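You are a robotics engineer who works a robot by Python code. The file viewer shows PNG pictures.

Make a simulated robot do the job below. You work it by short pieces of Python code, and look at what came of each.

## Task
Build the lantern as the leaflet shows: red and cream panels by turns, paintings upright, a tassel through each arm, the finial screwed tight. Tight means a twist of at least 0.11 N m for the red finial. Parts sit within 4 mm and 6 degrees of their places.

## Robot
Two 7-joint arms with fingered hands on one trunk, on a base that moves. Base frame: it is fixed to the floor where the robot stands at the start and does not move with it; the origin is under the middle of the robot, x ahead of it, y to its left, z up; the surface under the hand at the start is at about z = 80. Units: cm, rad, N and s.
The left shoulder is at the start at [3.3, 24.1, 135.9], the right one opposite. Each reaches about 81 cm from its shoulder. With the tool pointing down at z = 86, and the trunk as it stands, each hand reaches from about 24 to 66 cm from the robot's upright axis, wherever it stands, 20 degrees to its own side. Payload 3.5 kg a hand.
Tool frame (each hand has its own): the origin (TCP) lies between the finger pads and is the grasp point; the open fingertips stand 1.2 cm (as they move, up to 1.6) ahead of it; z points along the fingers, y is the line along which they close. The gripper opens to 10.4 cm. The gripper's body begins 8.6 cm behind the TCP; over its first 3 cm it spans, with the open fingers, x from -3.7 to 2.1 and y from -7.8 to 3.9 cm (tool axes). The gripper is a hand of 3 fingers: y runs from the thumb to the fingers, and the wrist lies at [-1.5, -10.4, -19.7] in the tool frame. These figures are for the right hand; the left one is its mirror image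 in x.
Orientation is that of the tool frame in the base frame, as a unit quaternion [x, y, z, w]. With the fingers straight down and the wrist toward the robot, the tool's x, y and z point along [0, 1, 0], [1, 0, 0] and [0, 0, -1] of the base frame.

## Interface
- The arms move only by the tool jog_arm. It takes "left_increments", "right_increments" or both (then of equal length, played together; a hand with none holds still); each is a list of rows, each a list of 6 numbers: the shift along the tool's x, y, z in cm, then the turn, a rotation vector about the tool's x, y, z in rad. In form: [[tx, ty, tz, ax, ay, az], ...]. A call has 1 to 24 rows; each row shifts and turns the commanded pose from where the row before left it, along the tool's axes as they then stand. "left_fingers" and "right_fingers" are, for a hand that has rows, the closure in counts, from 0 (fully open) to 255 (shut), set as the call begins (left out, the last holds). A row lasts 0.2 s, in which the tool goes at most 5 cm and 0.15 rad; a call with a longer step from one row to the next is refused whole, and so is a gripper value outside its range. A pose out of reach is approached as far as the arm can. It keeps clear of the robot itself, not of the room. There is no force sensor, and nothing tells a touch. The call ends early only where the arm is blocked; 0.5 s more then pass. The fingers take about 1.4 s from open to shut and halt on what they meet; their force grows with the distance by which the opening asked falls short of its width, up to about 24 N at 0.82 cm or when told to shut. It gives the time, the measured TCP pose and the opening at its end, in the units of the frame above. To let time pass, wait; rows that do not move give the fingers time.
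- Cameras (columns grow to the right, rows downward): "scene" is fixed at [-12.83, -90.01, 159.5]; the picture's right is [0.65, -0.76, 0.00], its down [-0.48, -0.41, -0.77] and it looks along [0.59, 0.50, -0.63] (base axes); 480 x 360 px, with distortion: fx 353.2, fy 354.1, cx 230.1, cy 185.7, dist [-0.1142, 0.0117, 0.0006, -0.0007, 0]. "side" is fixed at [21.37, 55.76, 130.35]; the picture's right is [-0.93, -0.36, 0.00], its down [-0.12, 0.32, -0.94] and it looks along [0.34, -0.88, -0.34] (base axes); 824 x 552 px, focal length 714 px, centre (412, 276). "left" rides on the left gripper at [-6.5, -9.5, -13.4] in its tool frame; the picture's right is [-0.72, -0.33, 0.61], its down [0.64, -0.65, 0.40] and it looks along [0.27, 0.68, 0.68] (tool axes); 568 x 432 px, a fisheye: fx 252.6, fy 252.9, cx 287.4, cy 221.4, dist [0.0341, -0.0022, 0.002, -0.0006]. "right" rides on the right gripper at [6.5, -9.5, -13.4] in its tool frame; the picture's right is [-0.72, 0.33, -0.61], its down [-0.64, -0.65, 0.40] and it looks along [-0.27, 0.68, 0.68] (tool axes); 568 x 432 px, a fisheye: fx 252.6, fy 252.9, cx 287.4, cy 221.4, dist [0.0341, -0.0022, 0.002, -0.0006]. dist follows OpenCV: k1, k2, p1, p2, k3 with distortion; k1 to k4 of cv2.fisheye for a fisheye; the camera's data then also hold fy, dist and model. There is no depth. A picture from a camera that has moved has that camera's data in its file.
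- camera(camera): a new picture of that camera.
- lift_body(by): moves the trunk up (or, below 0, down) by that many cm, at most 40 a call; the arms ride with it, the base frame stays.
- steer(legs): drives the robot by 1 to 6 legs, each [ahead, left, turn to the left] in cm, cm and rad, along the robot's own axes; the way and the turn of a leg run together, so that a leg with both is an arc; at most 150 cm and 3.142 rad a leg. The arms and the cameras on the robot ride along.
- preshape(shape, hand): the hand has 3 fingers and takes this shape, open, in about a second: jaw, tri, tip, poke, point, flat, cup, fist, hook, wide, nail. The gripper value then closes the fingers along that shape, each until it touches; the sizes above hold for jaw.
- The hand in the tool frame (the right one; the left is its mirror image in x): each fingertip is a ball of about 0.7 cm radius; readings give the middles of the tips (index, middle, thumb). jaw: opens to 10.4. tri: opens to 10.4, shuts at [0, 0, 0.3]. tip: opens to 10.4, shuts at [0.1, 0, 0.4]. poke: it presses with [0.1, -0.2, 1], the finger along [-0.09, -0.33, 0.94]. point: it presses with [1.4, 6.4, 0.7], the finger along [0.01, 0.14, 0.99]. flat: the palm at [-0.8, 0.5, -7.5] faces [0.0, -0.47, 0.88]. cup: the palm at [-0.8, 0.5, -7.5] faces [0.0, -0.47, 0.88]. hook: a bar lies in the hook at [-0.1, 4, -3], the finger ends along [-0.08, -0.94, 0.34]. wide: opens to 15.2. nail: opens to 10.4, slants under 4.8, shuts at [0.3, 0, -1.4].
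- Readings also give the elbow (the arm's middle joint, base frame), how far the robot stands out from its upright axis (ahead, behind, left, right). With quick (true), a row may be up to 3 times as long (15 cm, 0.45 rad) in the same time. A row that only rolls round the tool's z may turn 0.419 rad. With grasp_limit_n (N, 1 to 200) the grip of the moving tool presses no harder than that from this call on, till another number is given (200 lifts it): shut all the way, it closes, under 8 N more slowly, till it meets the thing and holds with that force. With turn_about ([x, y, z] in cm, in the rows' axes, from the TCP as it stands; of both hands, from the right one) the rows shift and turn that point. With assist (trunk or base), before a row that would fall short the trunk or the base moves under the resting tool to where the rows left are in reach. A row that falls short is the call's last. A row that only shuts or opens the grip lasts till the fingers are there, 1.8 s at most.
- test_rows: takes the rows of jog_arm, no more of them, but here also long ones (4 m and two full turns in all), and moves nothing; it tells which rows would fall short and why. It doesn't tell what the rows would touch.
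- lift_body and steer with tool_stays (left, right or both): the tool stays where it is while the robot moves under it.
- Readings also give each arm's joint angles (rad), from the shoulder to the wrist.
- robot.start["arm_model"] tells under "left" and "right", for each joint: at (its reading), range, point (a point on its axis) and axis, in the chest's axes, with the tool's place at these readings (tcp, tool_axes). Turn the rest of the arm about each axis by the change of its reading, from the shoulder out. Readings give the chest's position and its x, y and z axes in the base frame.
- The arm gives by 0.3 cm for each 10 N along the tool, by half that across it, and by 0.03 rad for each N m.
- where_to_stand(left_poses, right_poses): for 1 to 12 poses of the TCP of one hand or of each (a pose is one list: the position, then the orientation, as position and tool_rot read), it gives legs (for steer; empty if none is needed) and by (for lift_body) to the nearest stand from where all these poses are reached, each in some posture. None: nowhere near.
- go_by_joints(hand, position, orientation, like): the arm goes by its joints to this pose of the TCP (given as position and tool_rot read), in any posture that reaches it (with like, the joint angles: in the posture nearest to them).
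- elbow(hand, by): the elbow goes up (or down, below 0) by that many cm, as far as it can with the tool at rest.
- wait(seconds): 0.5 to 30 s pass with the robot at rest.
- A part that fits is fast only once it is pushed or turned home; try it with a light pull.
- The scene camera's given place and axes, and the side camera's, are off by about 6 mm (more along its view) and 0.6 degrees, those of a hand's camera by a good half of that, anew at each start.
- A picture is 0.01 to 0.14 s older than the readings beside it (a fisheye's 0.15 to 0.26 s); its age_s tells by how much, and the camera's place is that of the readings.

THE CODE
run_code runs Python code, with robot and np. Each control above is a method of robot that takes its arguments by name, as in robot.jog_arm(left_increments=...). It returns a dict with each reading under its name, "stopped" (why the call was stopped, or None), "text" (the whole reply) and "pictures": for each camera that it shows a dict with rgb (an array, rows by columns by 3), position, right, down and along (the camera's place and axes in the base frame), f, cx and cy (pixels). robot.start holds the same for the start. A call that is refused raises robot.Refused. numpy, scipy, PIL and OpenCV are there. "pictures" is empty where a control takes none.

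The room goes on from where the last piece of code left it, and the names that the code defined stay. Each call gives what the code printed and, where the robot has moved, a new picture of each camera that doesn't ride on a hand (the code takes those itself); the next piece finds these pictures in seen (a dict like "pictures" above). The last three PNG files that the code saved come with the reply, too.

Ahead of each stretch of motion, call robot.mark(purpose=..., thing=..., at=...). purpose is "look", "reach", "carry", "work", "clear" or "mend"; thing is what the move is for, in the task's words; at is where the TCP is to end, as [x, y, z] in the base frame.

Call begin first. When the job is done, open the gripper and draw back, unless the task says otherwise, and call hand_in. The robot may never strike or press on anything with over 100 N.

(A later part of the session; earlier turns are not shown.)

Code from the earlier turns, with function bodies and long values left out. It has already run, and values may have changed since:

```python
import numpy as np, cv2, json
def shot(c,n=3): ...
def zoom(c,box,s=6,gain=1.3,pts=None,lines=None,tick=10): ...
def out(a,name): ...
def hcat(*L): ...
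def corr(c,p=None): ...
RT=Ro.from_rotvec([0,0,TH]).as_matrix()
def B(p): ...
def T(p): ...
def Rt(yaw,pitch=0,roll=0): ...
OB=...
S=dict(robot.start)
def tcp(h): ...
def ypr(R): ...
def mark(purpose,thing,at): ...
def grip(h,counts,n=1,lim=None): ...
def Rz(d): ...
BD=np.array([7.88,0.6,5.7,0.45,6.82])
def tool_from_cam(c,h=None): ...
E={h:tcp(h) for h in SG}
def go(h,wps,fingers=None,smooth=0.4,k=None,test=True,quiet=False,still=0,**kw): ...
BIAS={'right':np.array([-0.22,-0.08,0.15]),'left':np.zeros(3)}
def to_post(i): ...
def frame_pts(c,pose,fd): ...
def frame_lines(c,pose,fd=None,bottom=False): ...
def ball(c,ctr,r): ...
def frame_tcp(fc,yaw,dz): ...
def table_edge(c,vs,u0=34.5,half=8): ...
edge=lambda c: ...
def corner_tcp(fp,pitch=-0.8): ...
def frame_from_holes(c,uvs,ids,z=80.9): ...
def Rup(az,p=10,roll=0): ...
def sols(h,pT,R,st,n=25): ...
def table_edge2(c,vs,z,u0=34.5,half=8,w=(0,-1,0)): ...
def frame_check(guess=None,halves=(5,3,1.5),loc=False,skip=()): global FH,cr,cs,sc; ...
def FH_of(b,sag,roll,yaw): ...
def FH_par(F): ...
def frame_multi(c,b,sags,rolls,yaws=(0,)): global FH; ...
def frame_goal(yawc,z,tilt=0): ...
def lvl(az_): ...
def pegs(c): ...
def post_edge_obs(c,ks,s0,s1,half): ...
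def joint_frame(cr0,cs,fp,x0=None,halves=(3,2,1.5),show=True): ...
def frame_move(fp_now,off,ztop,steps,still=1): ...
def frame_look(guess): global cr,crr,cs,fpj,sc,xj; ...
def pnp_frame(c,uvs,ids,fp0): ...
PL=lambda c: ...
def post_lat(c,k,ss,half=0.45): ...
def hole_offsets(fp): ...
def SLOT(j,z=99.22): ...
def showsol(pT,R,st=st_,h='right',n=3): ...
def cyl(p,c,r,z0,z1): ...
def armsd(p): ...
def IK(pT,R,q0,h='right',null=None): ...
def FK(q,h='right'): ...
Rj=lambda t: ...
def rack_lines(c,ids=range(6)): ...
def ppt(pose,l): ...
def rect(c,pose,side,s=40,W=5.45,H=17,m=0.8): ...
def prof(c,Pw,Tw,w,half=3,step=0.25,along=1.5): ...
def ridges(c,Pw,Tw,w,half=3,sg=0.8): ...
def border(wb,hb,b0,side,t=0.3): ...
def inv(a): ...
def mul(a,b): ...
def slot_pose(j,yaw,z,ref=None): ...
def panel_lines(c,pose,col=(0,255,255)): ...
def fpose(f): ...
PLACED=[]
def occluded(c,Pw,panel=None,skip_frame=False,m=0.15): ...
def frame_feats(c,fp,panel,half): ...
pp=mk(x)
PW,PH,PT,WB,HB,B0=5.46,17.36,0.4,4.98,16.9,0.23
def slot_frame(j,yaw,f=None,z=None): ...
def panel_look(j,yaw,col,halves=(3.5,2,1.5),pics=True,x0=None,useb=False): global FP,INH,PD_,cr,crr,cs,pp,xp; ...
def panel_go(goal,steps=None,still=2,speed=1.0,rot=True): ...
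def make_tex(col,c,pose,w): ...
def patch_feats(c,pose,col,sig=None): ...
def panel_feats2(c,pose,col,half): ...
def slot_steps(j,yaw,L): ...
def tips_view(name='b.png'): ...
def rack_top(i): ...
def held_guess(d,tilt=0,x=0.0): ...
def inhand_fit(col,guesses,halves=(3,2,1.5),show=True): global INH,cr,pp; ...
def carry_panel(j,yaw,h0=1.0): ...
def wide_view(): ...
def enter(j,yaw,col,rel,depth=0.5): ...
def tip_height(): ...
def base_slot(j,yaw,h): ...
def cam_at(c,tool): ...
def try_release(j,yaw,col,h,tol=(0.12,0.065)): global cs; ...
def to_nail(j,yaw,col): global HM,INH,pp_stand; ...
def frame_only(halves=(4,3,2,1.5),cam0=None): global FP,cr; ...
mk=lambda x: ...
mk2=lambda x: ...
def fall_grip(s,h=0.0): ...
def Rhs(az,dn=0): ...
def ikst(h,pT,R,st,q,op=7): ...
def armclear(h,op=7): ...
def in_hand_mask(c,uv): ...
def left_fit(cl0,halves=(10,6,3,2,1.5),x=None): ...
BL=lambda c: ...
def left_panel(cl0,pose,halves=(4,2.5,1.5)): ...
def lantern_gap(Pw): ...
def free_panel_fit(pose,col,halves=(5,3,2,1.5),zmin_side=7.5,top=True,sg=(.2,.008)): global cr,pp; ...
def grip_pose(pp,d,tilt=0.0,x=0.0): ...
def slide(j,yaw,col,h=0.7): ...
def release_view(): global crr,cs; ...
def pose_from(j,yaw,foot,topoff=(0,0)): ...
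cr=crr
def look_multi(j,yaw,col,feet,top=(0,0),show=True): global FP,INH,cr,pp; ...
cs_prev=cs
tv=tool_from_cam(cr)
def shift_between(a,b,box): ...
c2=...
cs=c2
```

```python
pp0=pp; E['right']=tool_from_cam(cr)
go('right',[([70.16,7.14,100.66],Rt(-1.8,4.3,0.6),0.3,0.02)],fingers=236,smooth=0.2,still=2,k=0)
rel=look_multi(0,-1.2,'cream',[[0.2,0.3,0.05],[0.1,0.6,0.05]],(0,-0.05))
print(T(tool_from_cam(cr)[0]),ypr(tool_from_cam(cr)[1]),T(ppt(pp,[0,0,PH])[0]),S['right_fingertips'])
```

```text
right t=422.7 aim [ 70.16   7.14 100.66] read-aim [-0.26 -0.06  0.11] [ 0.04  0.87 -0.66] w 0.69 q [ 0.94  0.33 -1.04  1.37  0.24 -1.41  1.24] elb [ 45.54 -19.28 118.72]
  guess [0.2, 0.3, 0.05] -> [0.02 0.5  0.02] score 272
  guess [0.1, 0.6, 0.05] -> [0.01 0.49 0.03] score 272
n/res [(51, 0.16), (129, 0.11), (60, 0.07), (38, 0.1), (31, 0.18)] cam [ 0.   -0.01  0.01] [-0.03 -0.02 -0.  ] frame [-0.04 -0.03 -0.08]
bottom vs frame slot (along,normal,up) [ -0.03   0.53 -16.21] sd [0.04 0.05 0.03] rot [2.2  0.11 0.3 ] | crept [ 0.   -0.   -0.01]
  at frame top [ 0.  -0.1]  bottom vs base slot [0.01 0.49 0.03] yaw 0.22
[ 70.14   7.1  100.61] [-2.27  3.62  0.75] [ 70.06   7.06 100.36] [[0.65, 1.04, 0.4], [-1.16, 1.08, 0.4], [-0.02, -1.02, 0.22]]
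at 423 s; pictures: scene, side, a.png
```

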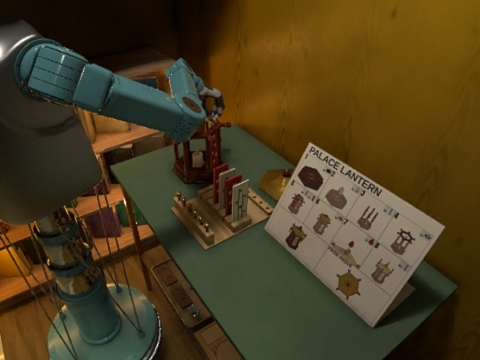

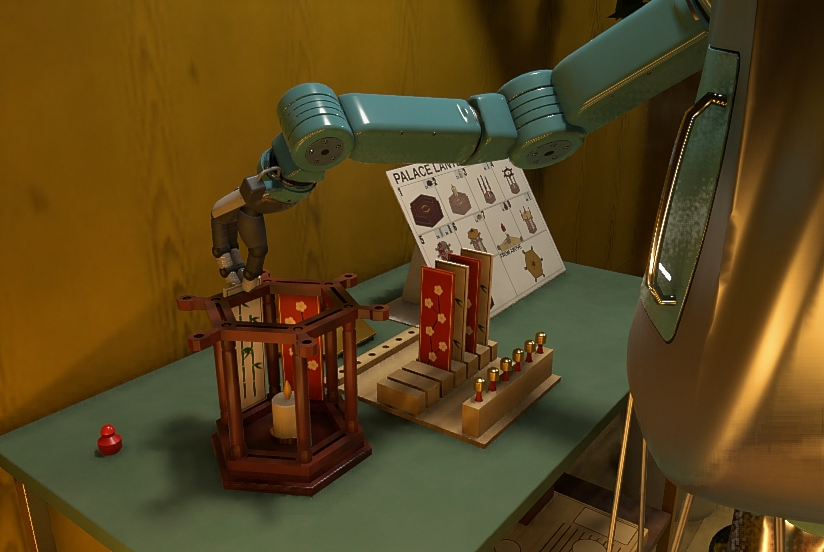

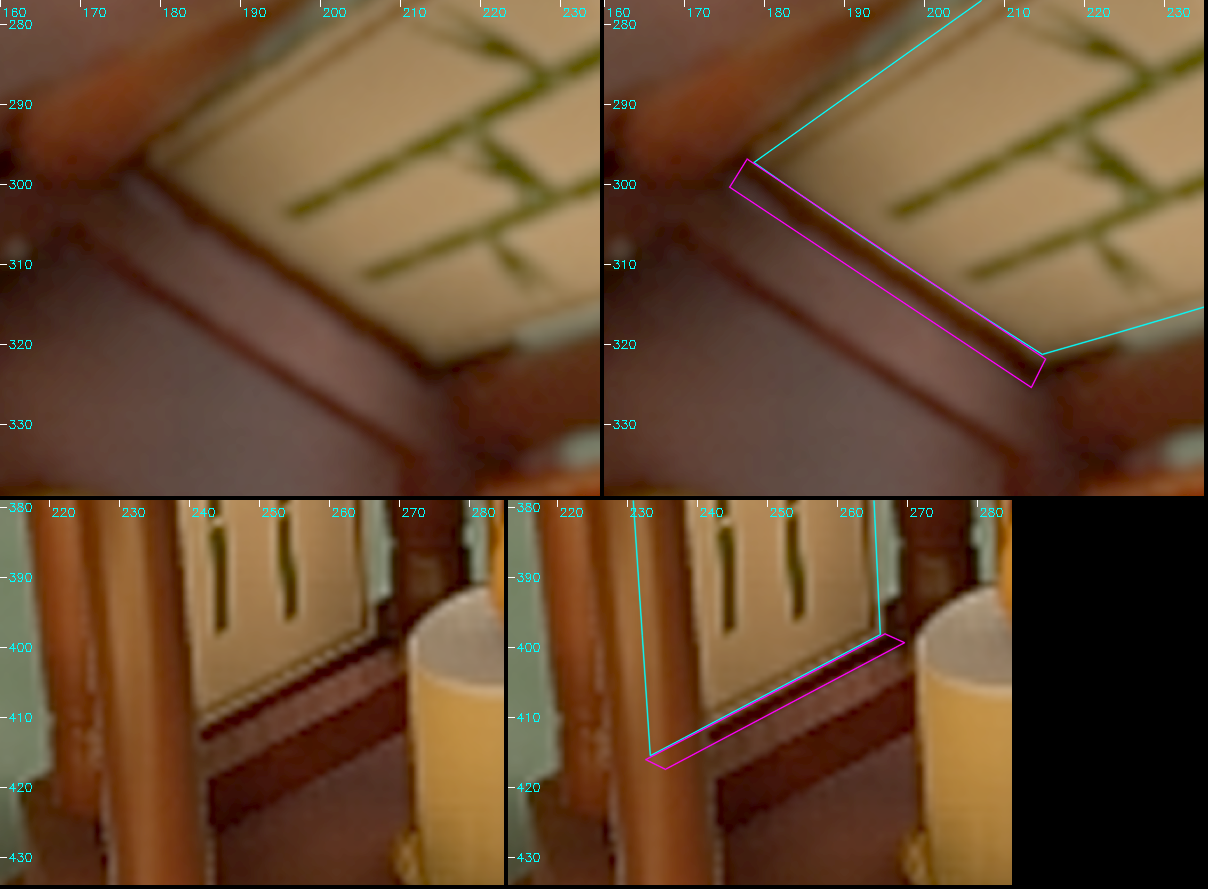

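```python
E['right']=tool_from_cam(cr)
grip('right',249,n=2)
rel=look_multi(0,-1.2,'cream',[[0,0.0,0.03],[0,0.4,0.05],[0,-0.5,0.05],[0,-1.0,0.05]],(0,-0.05))
print(T(tool_from_cam(cr)[0]),ypr(tool_from_cam(cr)[1]),T(ppt(pp,[0,0,PH])[0]),S['right_fingertips'])
```

```text
right t=423.8 width 0.46 [[0.64, 0.83, 0.25], [-1.16, 0.82, 0.27], [0.06, -0.68, 0.18]]
  guess [0, 0.0, 0.03] -> [-0.71 -0.22  0.06] score 202
  guess [0, 0.4, 0.05] -> [ 0.19  1.85 -1.29] score 235
  guess [0, -0.5, 0.05] -> [-0.37 -1.04  0.64] score 204
  guess [0, -1.0, 0.05] -> [-1.5  -2.35  0.63] score 202
n/res [(54, 0.22), (126, 0.12), (16, 0.05), (22, 0.13), (25, 0.1)] cam [-0.  0. -0.] [0.   0.02 0.01] frame [ 0.06 -0.02 -0.38]
bottom vs frame slot (along,normal,up) [ -0.54  -1.26 -15.48] sd [0.38 0.52 0.37] rot [-2.25  1.38 -0.25] | crept [ 0.12 -0.15 -0.12]
  at frame top [-0.17 -0.65]  bottom vs base slot [-0.49 -1.19  0.75] yaw -0.63
[ 70.15   7.05 100.63] [-2.36  3.53  0.8 ] [ 69.73   7.18 101.08] [[0.64, 0.83, 0.25], [-1.16, 0.82, 0.27], [0.06, -0.68, 0.18]]
at 424 s; pictures: scene, side, a.png
```

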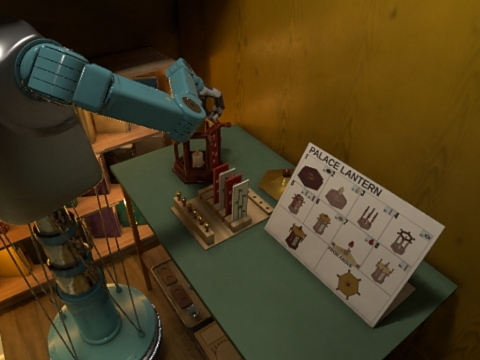

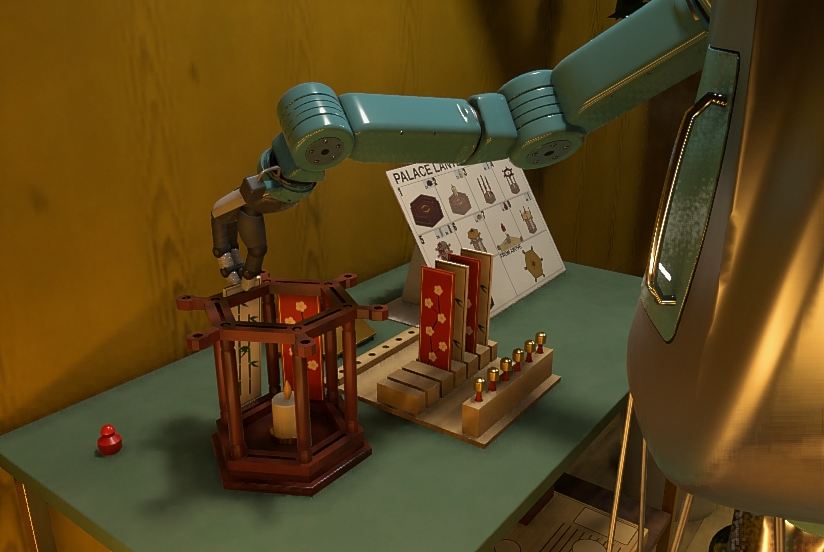

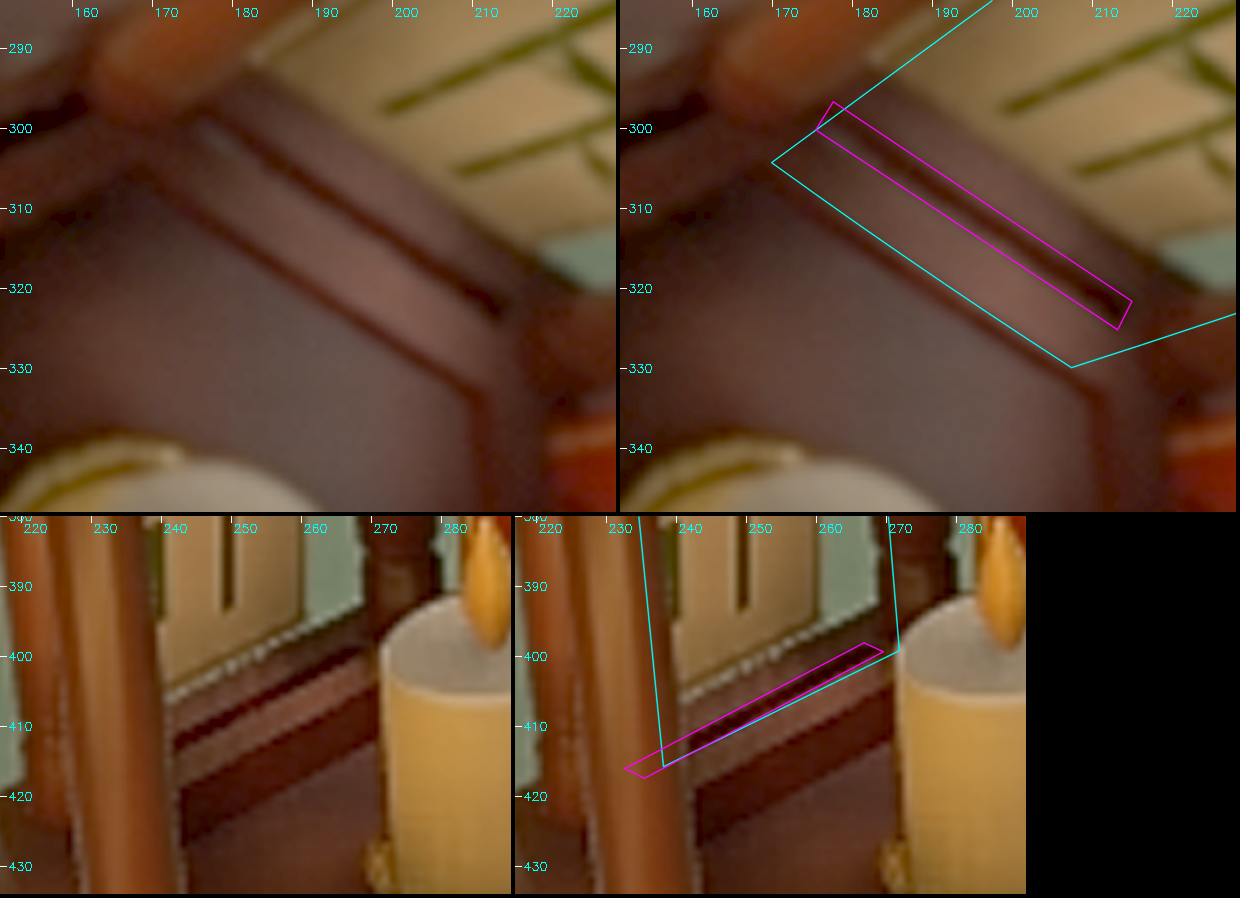

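```python
E['right']=tool_from_cam(cr)
rel=look_multi(0,-1.2,'cream',[[0,1.3,0.1],[0,1.6,0.1],[-0.2,1.5,0.0]],(0,-0.1)); tips_view()
print(T(tool_from_cam(cr)[0]),ypr(tool_from_cam(cr)[1]),T(ppt(pp,[0,0,PH])[0]),S['right_fingertips'],BD)
```

```text
guess [0, 1.3, 0.1] -> [-0.08  1.34  0.17] score 260
  guess [0, 1.6, 0.1] -> [-0.08  1.34  0.17] score 263
  guess [-0.2, 1.5, 0.0] -> [-0.09  1.33  0.18] score 261
n/res [(53, 0.19), (126, 0.1), (63, 0.07), (30, 0.21), (40, 0.12)] cam [ 0. -0. -0.] [-0.   -0.01  0.  ] frame [ 0.06 -0.01 -0.3 ]
bottom vs frame slot (along,normal,up) [ -0.14   1.27 -16.06] sd [0.04 0.06 0.05] rot [5.08 0.42 0.36] | crept [ 0.   -0.01 -0.  ]
  at frame top [-0.02 -0.16]  bottom vs base slot [-0.09  1.33  0.18] yaw 0.06
tips in panel frame (from top) [[-0.63  0.97 -0.11]
 [ 1.16  0.93 -0.14]
 [-0.08 -0.54 -0.  ]] over frame [1.22 1.17 1.19]
[ 70.16   7.08 100.63] [-2.24  3.47  0.81] [ 70.03   7.07 100.46] [[0.64, 0.83, 0.25], [-1.16, 0.82, 0.27], [0.06, -0.68, 0.18]] [7.88 0.5  5.66 0.5  6.82]
at 424 s; pictures: a.png, b.png
```

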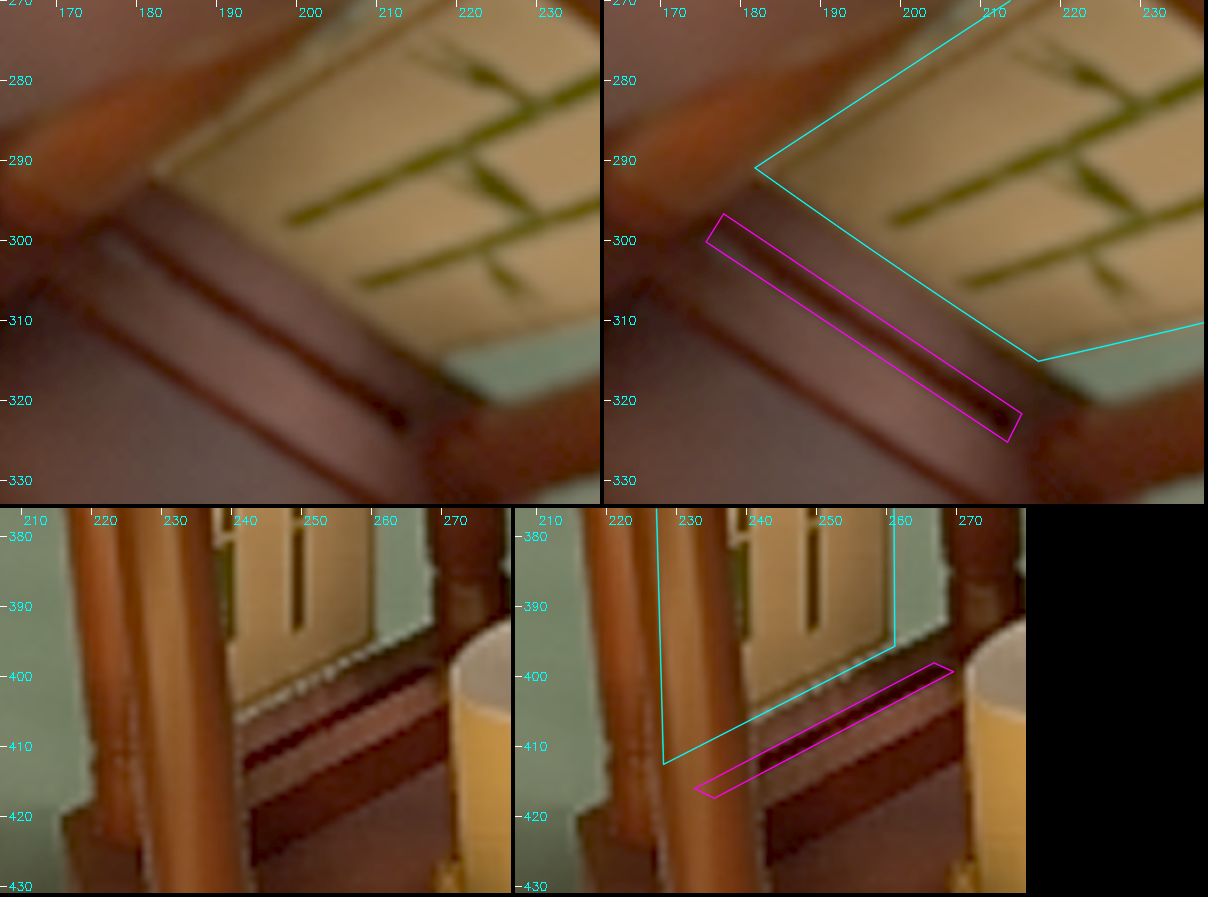

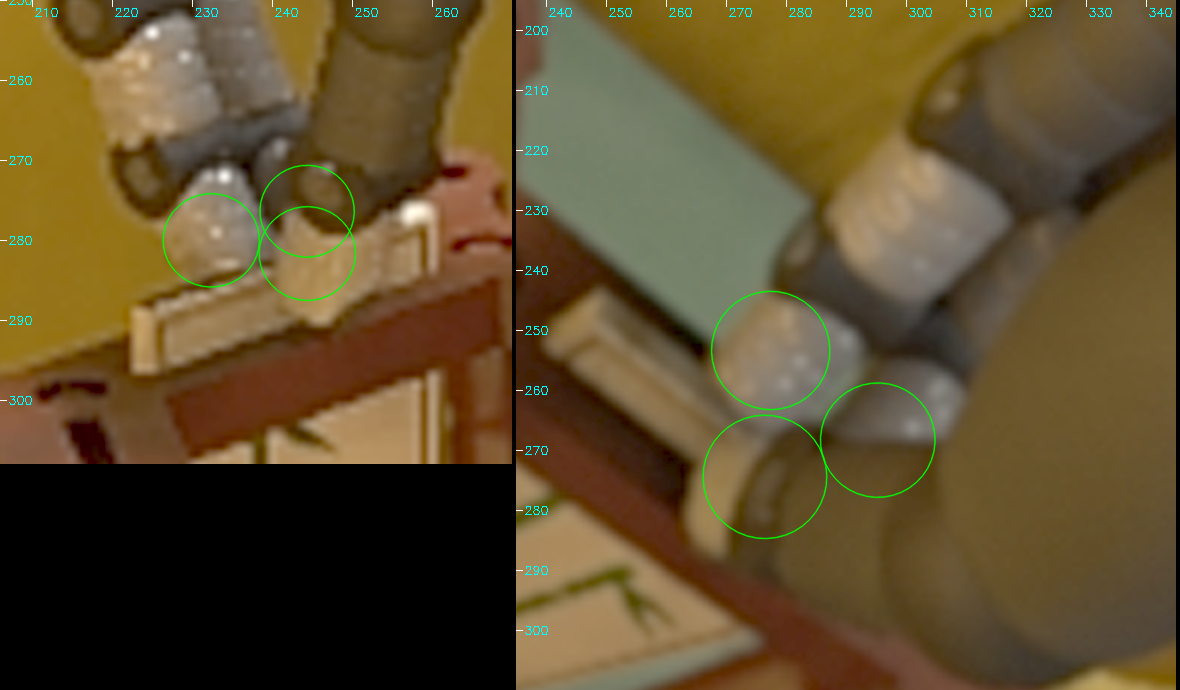

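```python
tv=tool_from_cam(cr); E['right']=tv
go('right',[(T(tv[0])+[0.17,0.0,0.12],Rt(-1.9,1.2,0.6),0.15,0.02)],smooth=0.2,still=2,k=0)
rel=look_multi(0,-1.2,'cream',[[0,0.0,0.2],[0,0.6,0.2],[0,-0.6,0.2],[0,1.2,0.2]],(0,0))
print(T(tool_from_cam(cr)[0]),ypr(tool_from_cam(cr)[1]),T(ppt(pp,[0,0,PH])[0]),S['right_fingertips'])
```

```text
right t=425.6 aim [ 70.33   7.08 100.75] read-aim [-0.23  0.03  0.09] [ 0.03 -0.43  0.12] w 0.28 q [ 0.95  0.32 -1.03  1.34  0.28 -1.41  1.21] elb [ 45.79 -18.83 118.98]
  guess [0, 0.0, 0.2] -> [ 0.22 -0.21  0.05] score 271
  guess [0, 0.6, 0.2] -> [-0.07  0.87  0.39] score 201
  guess [0, -0.6, 0.2] -> [ 0.22 -0.21  0.04] score 270
  guess [0, 1.2, 0.2] -> [-0.03  1.02  0.3 ] score 198
n/res [(51, 0.19), (129, 0.09), (60, 0.04), (41, 0.09), (20, 0.13)] cam [-0.    0.01 -0.01] [0.01 0.01 0.  ] frame [ 0.02 -0.02 -0.29]
bottom vs frame slot (along,normal,up) [  0.16  -0.23 -16.19] sd [0.04 0.06 0.04] rot [-0.85 -0.68 -0.78] | crept [-0.  0.  0.]
  at frame top [-0.03  0.01]  bottom vs base slot [ 0.22 -0.21  0.05] yaw -1.06
[ 70.37   7.12 100.68] [-1.9   1.57  0.76] [ 70.29   7.09 100.39] [[0.61, 0.77, 0.45], [-1.08, 0.79, 0.39], [-0.02, -0.82, 0.25]]
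at 426 s; pictures: scene, side, a.png
```

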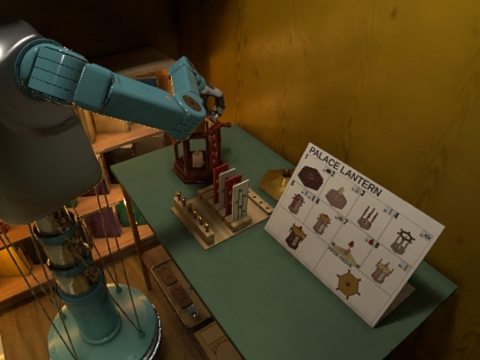

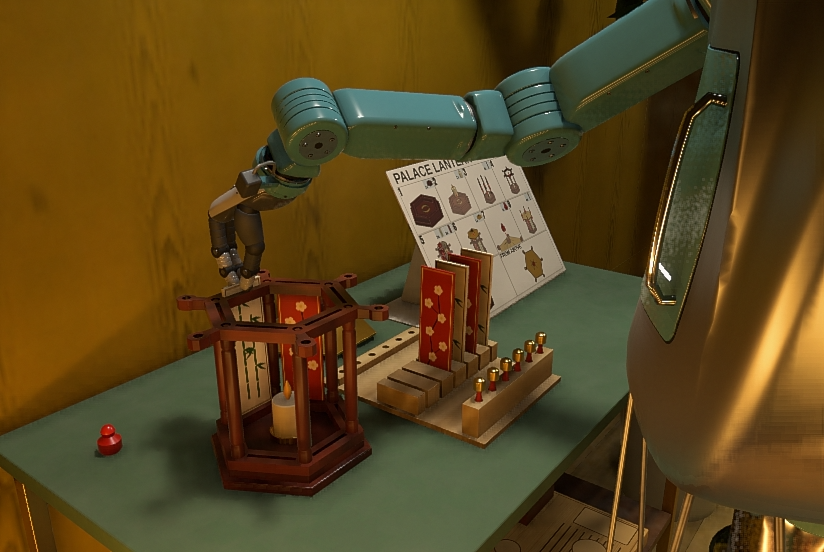

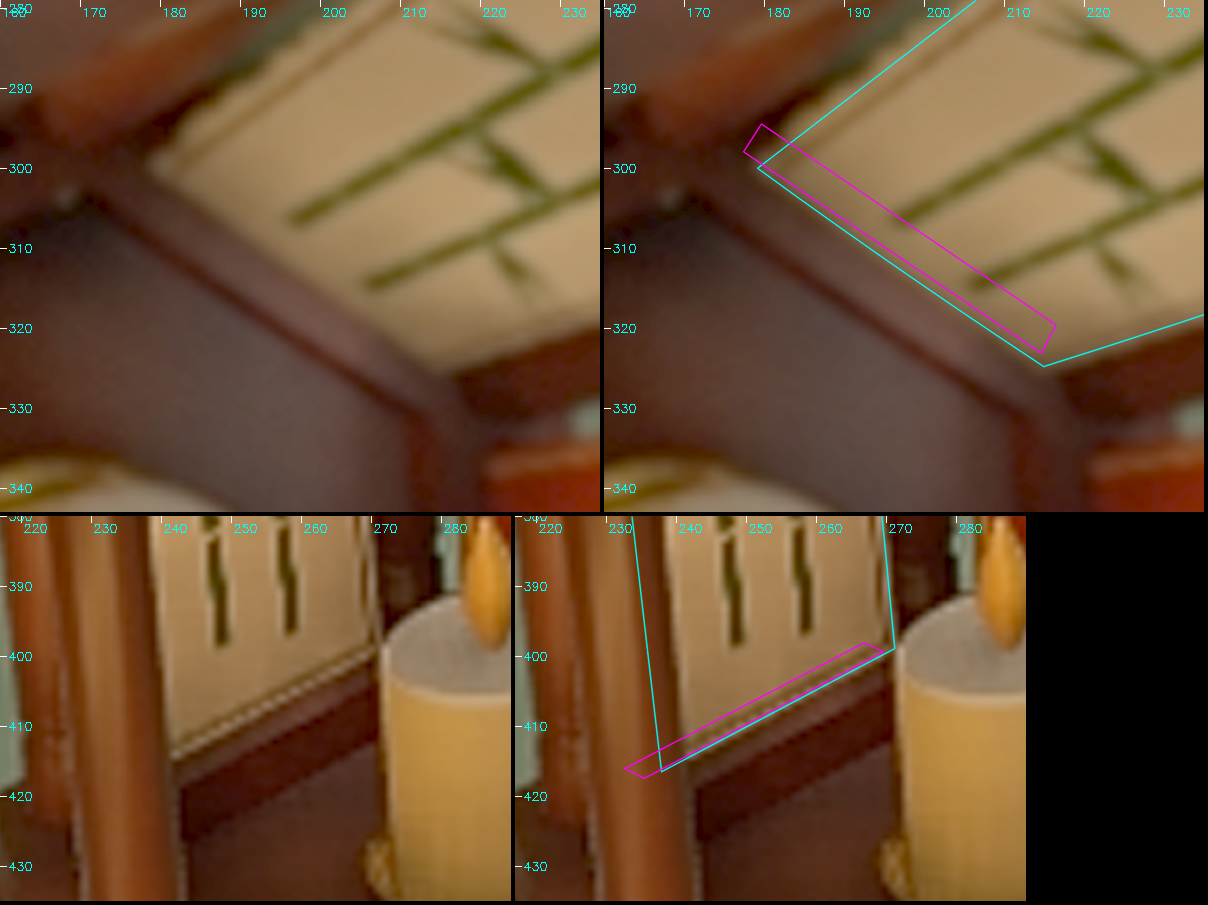

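```python
g=pose_from(0,-1.2,[0,-0.05,0.12],(-0.02,0.02))
panel_go(g,still=1)
rel=look_multi(0,-1.2,'cream',[[0,0.0,0.1],[0,0.4,0.1],[0,-0.4,0.1]],(0,0))
print(T(tool_from_cam(cr)[0]),ypr(tool_from_cam(cr)[1]),T(ppt(pp,[0,0,PH])[0]),S['right_fingertips'])
```

```text
right t=426.4 aim [ 70.34   7.15 100.76] read-aim [-0.42  0.15  0.28] [-0.36  0.29 -0.29] w 0.37 q [ 0.95  0.33 -1.03  1.36  0.28 -1.4   1.2 ] elb [ 45.22 -19.05 119.45]
  guess [0, 0.0, 0.1] -> [-0.21  0.03  0.16] score 262
  guess [0, 0.4, 0.1] -> [-0.21  0.03  0.17] score 259
  guess [0, -0.4, 0.1] -> [-0.62 -1.23  0.65] score 215
n/res [(53, 0.19), (129, 0.11), (58, 0.06), (37, 0.05), (22, 0.16)] cam [-0.06  0.03 -0.02] [ 0.1   0.19 -0.03] frame [-0.01 -0.02  0.05]
bottom vs frame slot (along,normal,up) [ -0.18   0.09 -16.09] sd [0.05 0.07 0.04] rot [0.52 0.34 0.18] | crept [-0.   -0.    0.03]
  at frame top [-0.09 -0.05]  bottom vs base slot [-0.17  0.08  0.14] yaw 0.23
[ 70.23   7.22 100.88] [-1.06  2.44  0.9 ] [ 70.17   7.17 100.49] [[0.56, 0.78, 0.3], [-1.08, 0.79, 0.39], [0.05, -0.87, 0.21]]
at 426 s; pictures: scene, side, a.png
```

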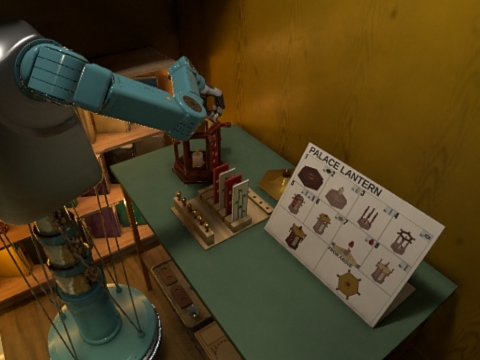

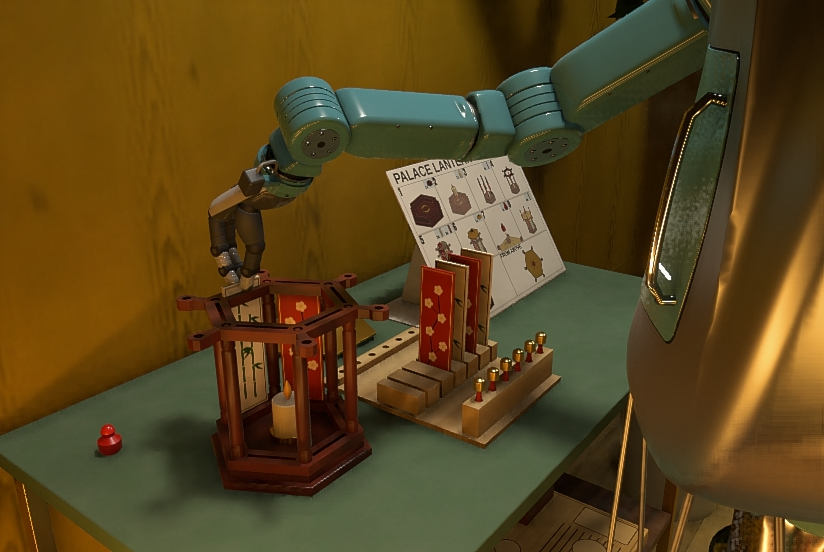

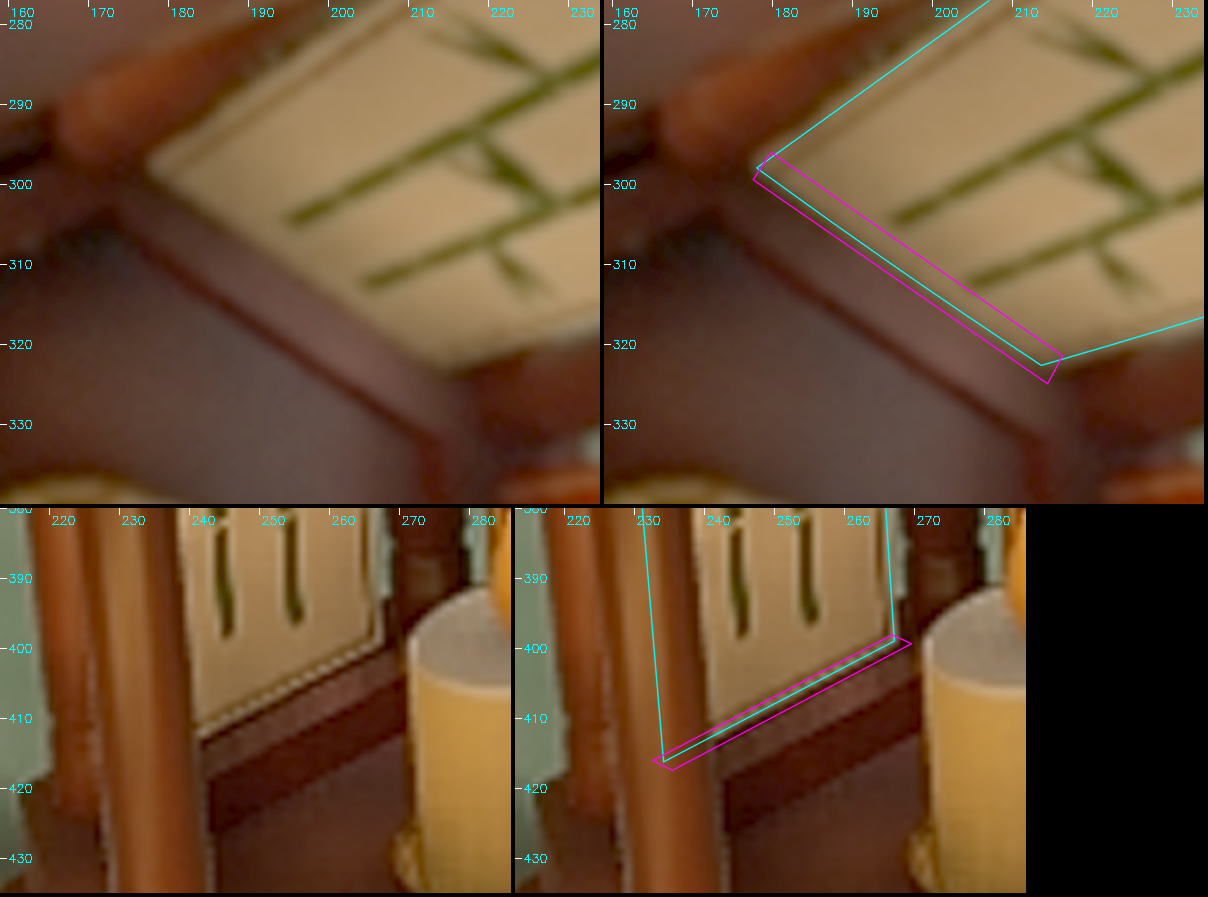

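```python
p,R=E['right']; y_=ypr(R); print(T(p),y_)
R2=Rt(y_[0],y_[1]-0.15,y_[2]-0.2)
go('right',[(T(p)+[-0.02,-0.04,0.0],R2,0.1,0.01),(T(p)+[-0.02,-0.04,-0.2],R2,0.1)],smooth=0.2,still=1,k=0)
rel=look_multi(0,-1.2,'cream',[[0,0.0,-0.05],[0,0.4,0.03],[0,-0.4,0.03]],(0,0))
print(T(tool_from_cam(cr)[0]),ypr(tool_from_cam(cr)[1]),T(ppt(pp,[0,0,PH])[0]),S['right_fingertips'])
```

```text
[ 70.24   7.22 100.87] [-1.06  2.25  1.01]
right t=427.9 aim [ 70.22   7.18 100.67] read-aim [-0.35 -0.05  0.06] [ 0.2   0.19 -0.06] w 0.3 q [ 0.94  0.33 -1.03  1.36  0.28 -1.4   1.2 ] elb [ 45.76 -19.1  119.12]
  guess [0, 0.0, -0.05] -> [ 0.3  -0.06  0.  ] score 270
  guess [0, 0.4, 0.03] -> [ 0.3  -0.05 -0.  ] score 275
  guess [0, -0.4, 0.03] -> [ 0.31 -0.05 -0.  ] score 272
n/res [(53, 0.26), (131, 0.09), (63, 0.06), (42, 0.1), (24, 0.22)] cam [ 0.01 -0.02  0.  ] [-0.05 -0.04  0.01] frame [-0.05 -0.05 -0.43]
bottom vs frame slot (along,normal,up) [  0.19  -0.01 -16.23] sd [0.05 0.07 0.04] rot [-0.08 -0.87 -0.93] | crept [-0.    0.   -0.01]
  at frame top [-0.05  0.01]  bottom vs base slot [ 0.29 -0.07  0.  ] yaw -1.36
[ 70.23   7.13 100.7 ] [-1.12  2.11  1.04] [ 70.2    7.07 100.35] [[0.59, 0.82, 0.39], [-1.08, 0.79, 0.39], [0.05, -0.87, 0.21]]
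at 428 s; pictures: scene, side, a.png
```

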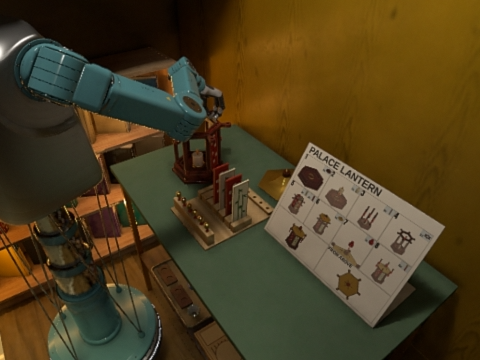

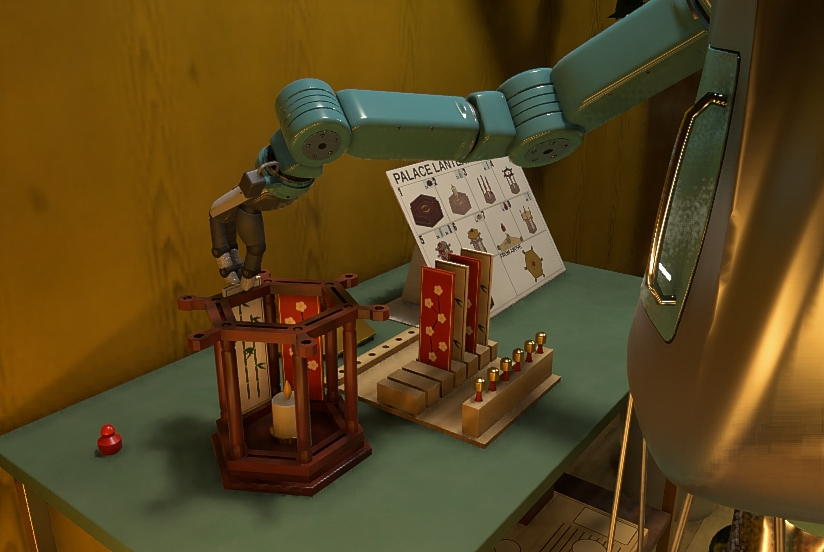

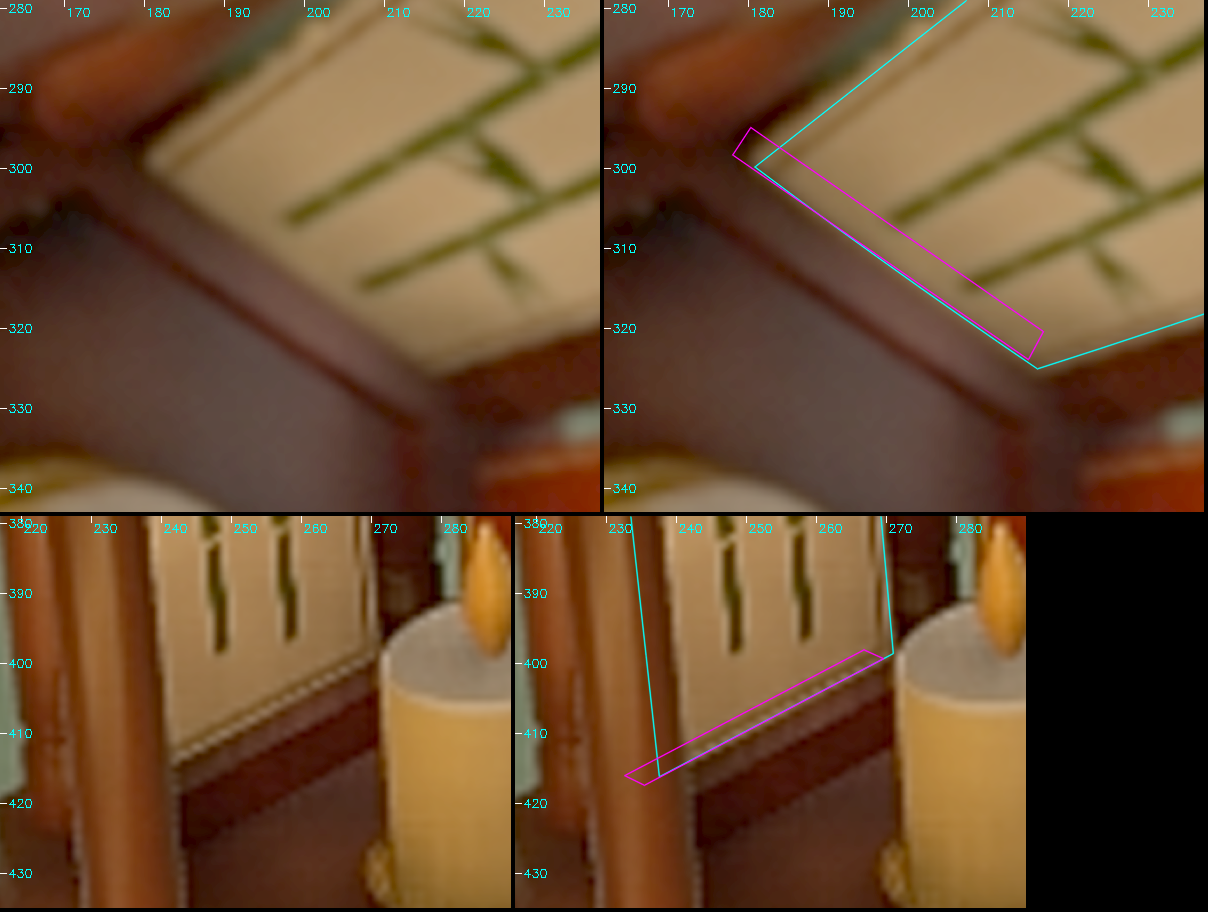

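```python
p,R=E['right']; y_=ypr(R); print(T(p),y_)
R2=Rt(y_[0]+0.6,y_[1]+0.1,y_[2]+0.3)
go('right',[(T(p)+[0.02,0.0,0.06],R2,0.1,0.01)],smooth=0.2,still=1,k=0)
rel=look_multi(0,-1.2,'cream',[[0,0.0,0.05],[0.2,0.3,0.05],[0,-0.4,0.05]],(0,0))
print(T(tool_from_cam(cr)[0]),ypr(tool_from_cam(cr)[1]),T(ppt(pp,[0,0,PH])[0]),S['right_fingertips'])
```

```text
[ 70.23   7.13 100.7 ] [-1.1   2.16  1.03]
right t=428.8 aim [ 70.25   7.13 100.76] read-aim [-0.34 -0.03 -0.05] [-0.33  0.35 -0.15] w 0.37 q [ 0.94  0.34 -1.03  1.36  0.28 -1.39  1.19] elb [ 45.4  -19.34 118.98]
  guess [0, 0.0, 0.05] -> [-0.02  0.   -0.02] score 267
  guess [0.2, 0.3, 0.05] -> [-0.03 -0.01 -0.02] score 267
  guess [0, -0.4, 0.05] -> [ 0.04 -0.2  -0.02] score 253
n/res [(55, 0.18), (130, 0.12), (62, 0.06), (42, 0.1), (22, 0.13)] cam [-0. -0. -0.] [-0.    0.    0.01] frame [ 0.01 -0.08 -0.51]
bottom vs frame slot (along,normal,up) [ -0.17  -0.02 -16.25] sd [0.04 0.06 0.04] rot [0.05 0.38 0.31] | crept [ 0. -0. -0.]
  at frame top [-0.07 -0.04]  bottom vs base slot [-0.03 -0.01 -0.02] yaw -0.20
[ 70.27   7.07 100.67] [-0.7   2.01  1.02] [ 70.21   7.02 100.33] [[0.57, 0.76, 0.26], [-1.08, 0.79, 0.39], [0.05, -0.87, 0.21]]
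at 429 s; pictures: scene, side, a.png
```

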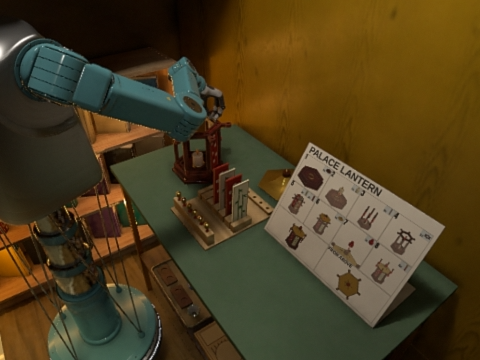

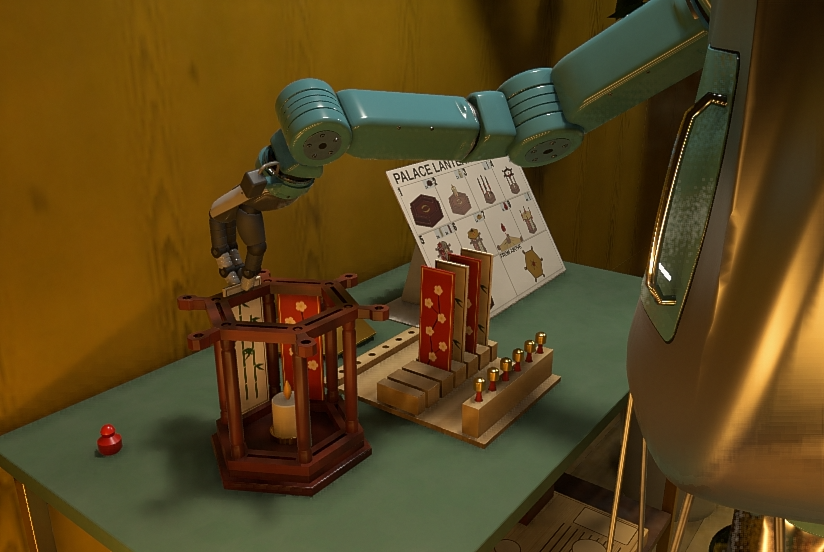

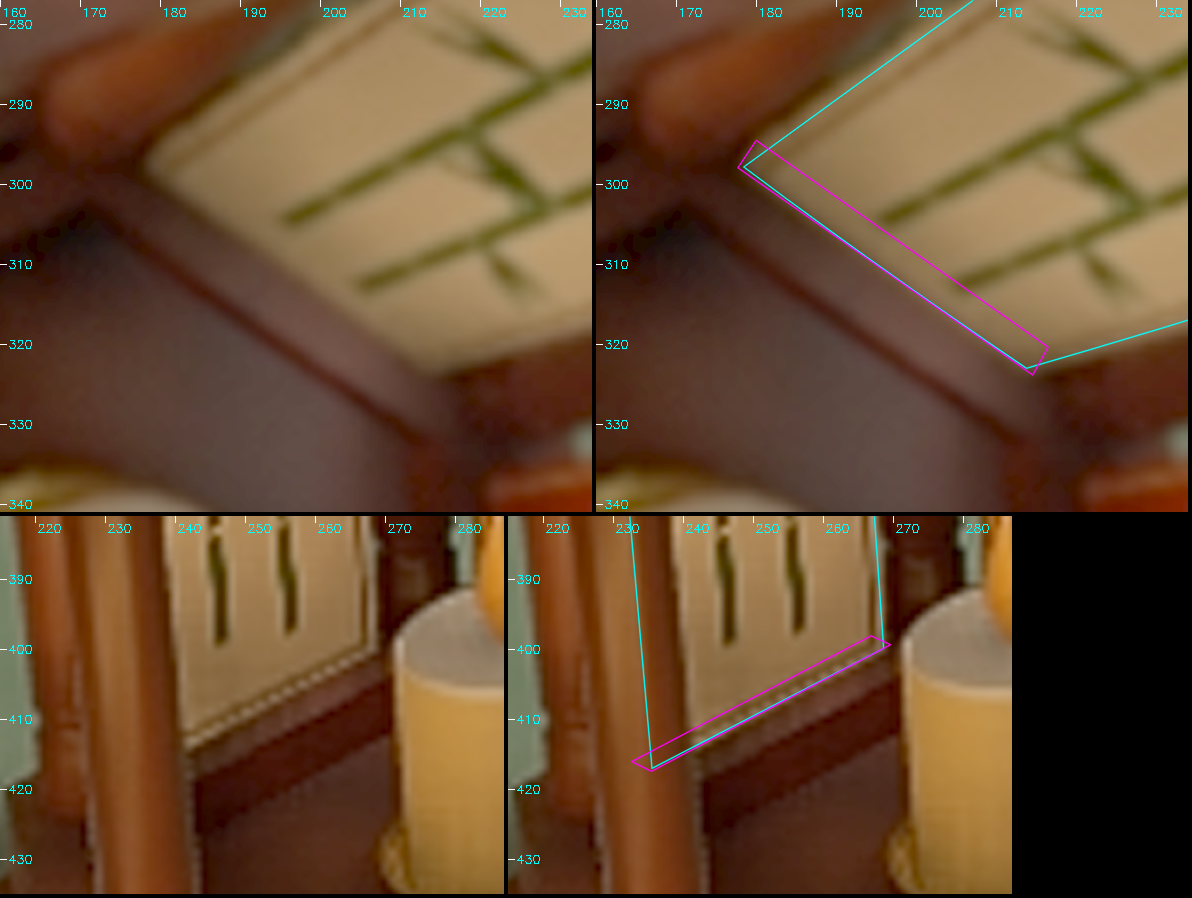

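```python
cs_prev=cs
grip('right',222,n=1)
crr=corr(shot('right')); cs=corr(shot('side')); out(hcat(zoom(crr,(150,200,330,350),4,1.9),zoom(cs,(200,250,390,480),3,1.6)),'c.png')
```

```text
right t=430.0 width 1.16 [[0.63, 1.05, 0.38], [-1.19, 1.35, 0.34], [-0.03, -1.2, 0.41]]
at 430 s; pictures: scene, side, c.png
```

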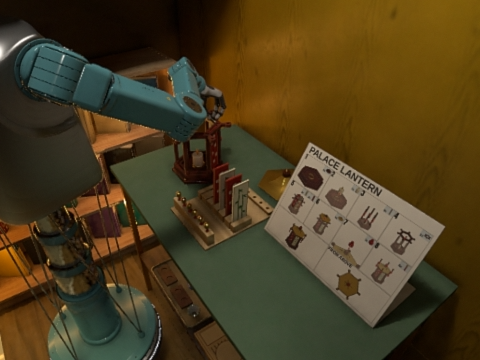

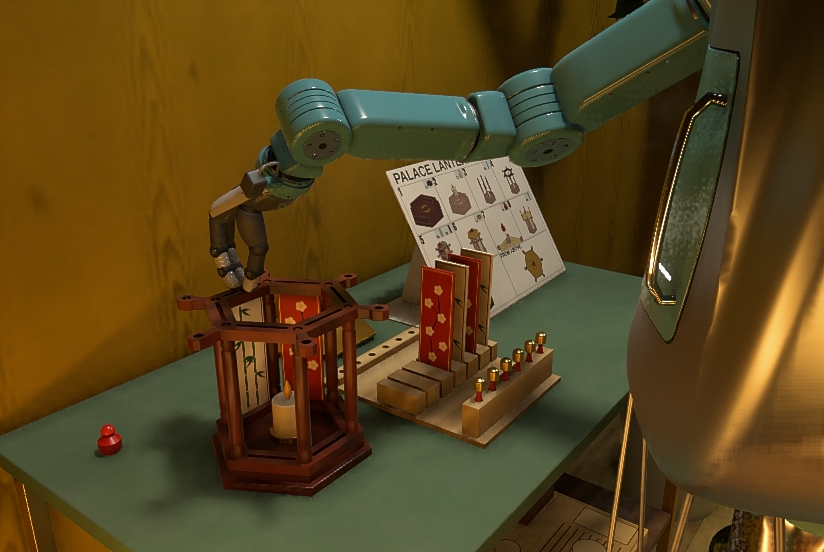

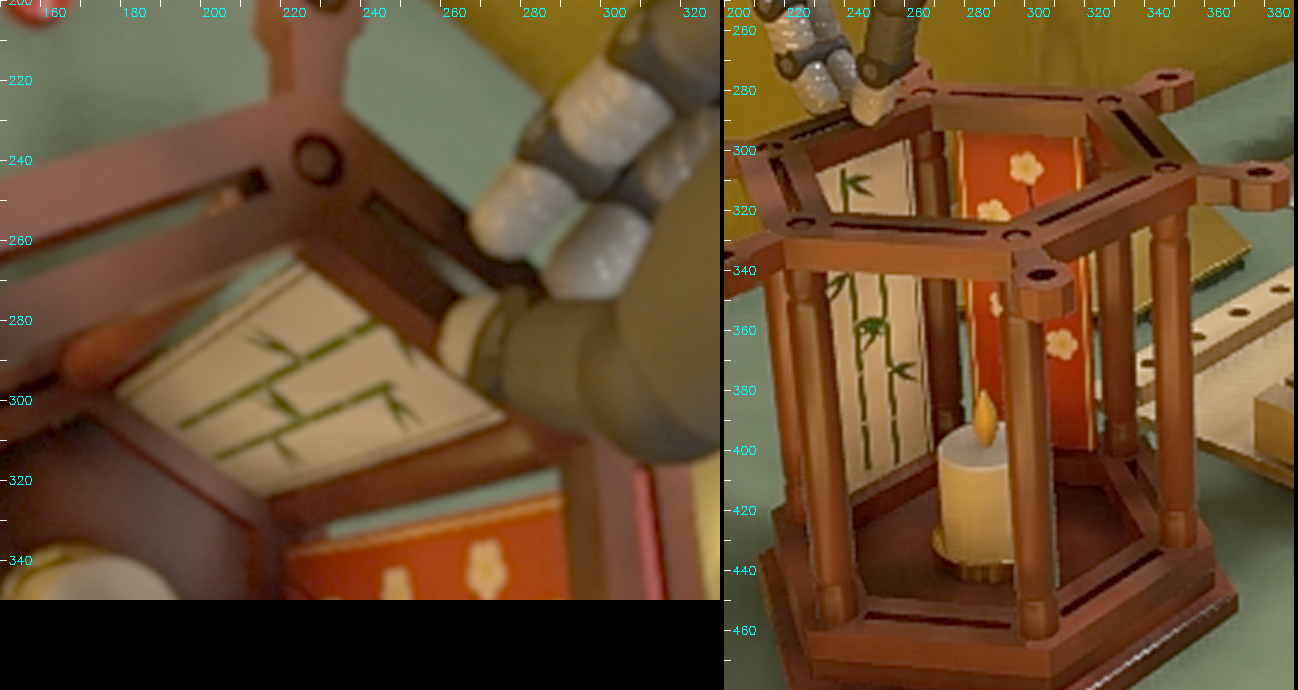

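```python
PLACED.append(0); print(PLACED)
for i in range(2,6): print(rack_top(i))
print(OB.keys(),BIAS,T(tcp('right')[0]),T(E['right'][0]))
```

```text
[5, 0]
[ 57.89 -16.93  97.48]
[ 57.88 -20.29  97.48]
[ 57.87 -23.65  97.48]
[ 57.88 -27.06  97.48]
dict_keys(['leaf', 'wall', 'table', 'panels', 'roof', 'shelf', 'tassels', 'lantern', 'arms']) {'right': array([-0.22, -0.08,  0.15]), 'left': array([ 0.25, -0.3 ,  0.3 ])} [ 69.89   7.11 100.7 ] [ 70.27   7.07 100.67]
at 430 s; pictures: none, as the robot has not moved
```

```python
tg=rack_top(2)
mark('reach','red panel',tg+[0,0,0.1])
E['right']=tool_from_cam(cr); p=T(E['right'][0])
go('right',[(p+[0,0,2.0],None,2.0),([61,-10,104],Rt(60,3),3.5,0.14),(tg+[0,0,4],Rt(90,3.5),3.0,0.14),(tg+[0,0,2.3],None,1.5)],fingers=212,still=2,k=0.2)
crr=corr(shot('right')); cs=corr(shot('side'))
g0=(B(tg-[0,0,PH]),RT@Rz(0))
free_panel_fit(g0,'red')
print(T(tool_from_cam(cr)[0]),ypr(tool_from_cam(cr)[1]))
out(hcat(zoom(cr,(170,190,350,370),3,1.8,lines=panel_lines(cr,pp)),zoom(cs,(390,200,510,400),3,1.6,lines=panel_lines(cs,pp))),'a.png')
```

```text
right t=433.7 aim [ 57.89 -16.93  99.78] read-aim [-0.13  0.04 -0.07] [0.3  0.14 0.3 ] w 1.88 q [ 0.65  1.25 -0.95  1.66  1.96 -0.91 -1.2 ] elb [ 37.37 -43.6  127.15]
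[(36, 0.08), (47, 0.18)] cam [0.16 0.07 0.1 ] [-0.22  0.25 -0.35] top [ 58.16 -17.28  97.48] axes [[1.0, 0.001, 0.006], [-0.002, 0.999, 0.032], [-0.006, -0.032, 0.999]]
[ 57.95 -16.96  99.7 ] [90.22  3.77 -0.3 ]
at 434 s; pictures: scene, side, a.png
```

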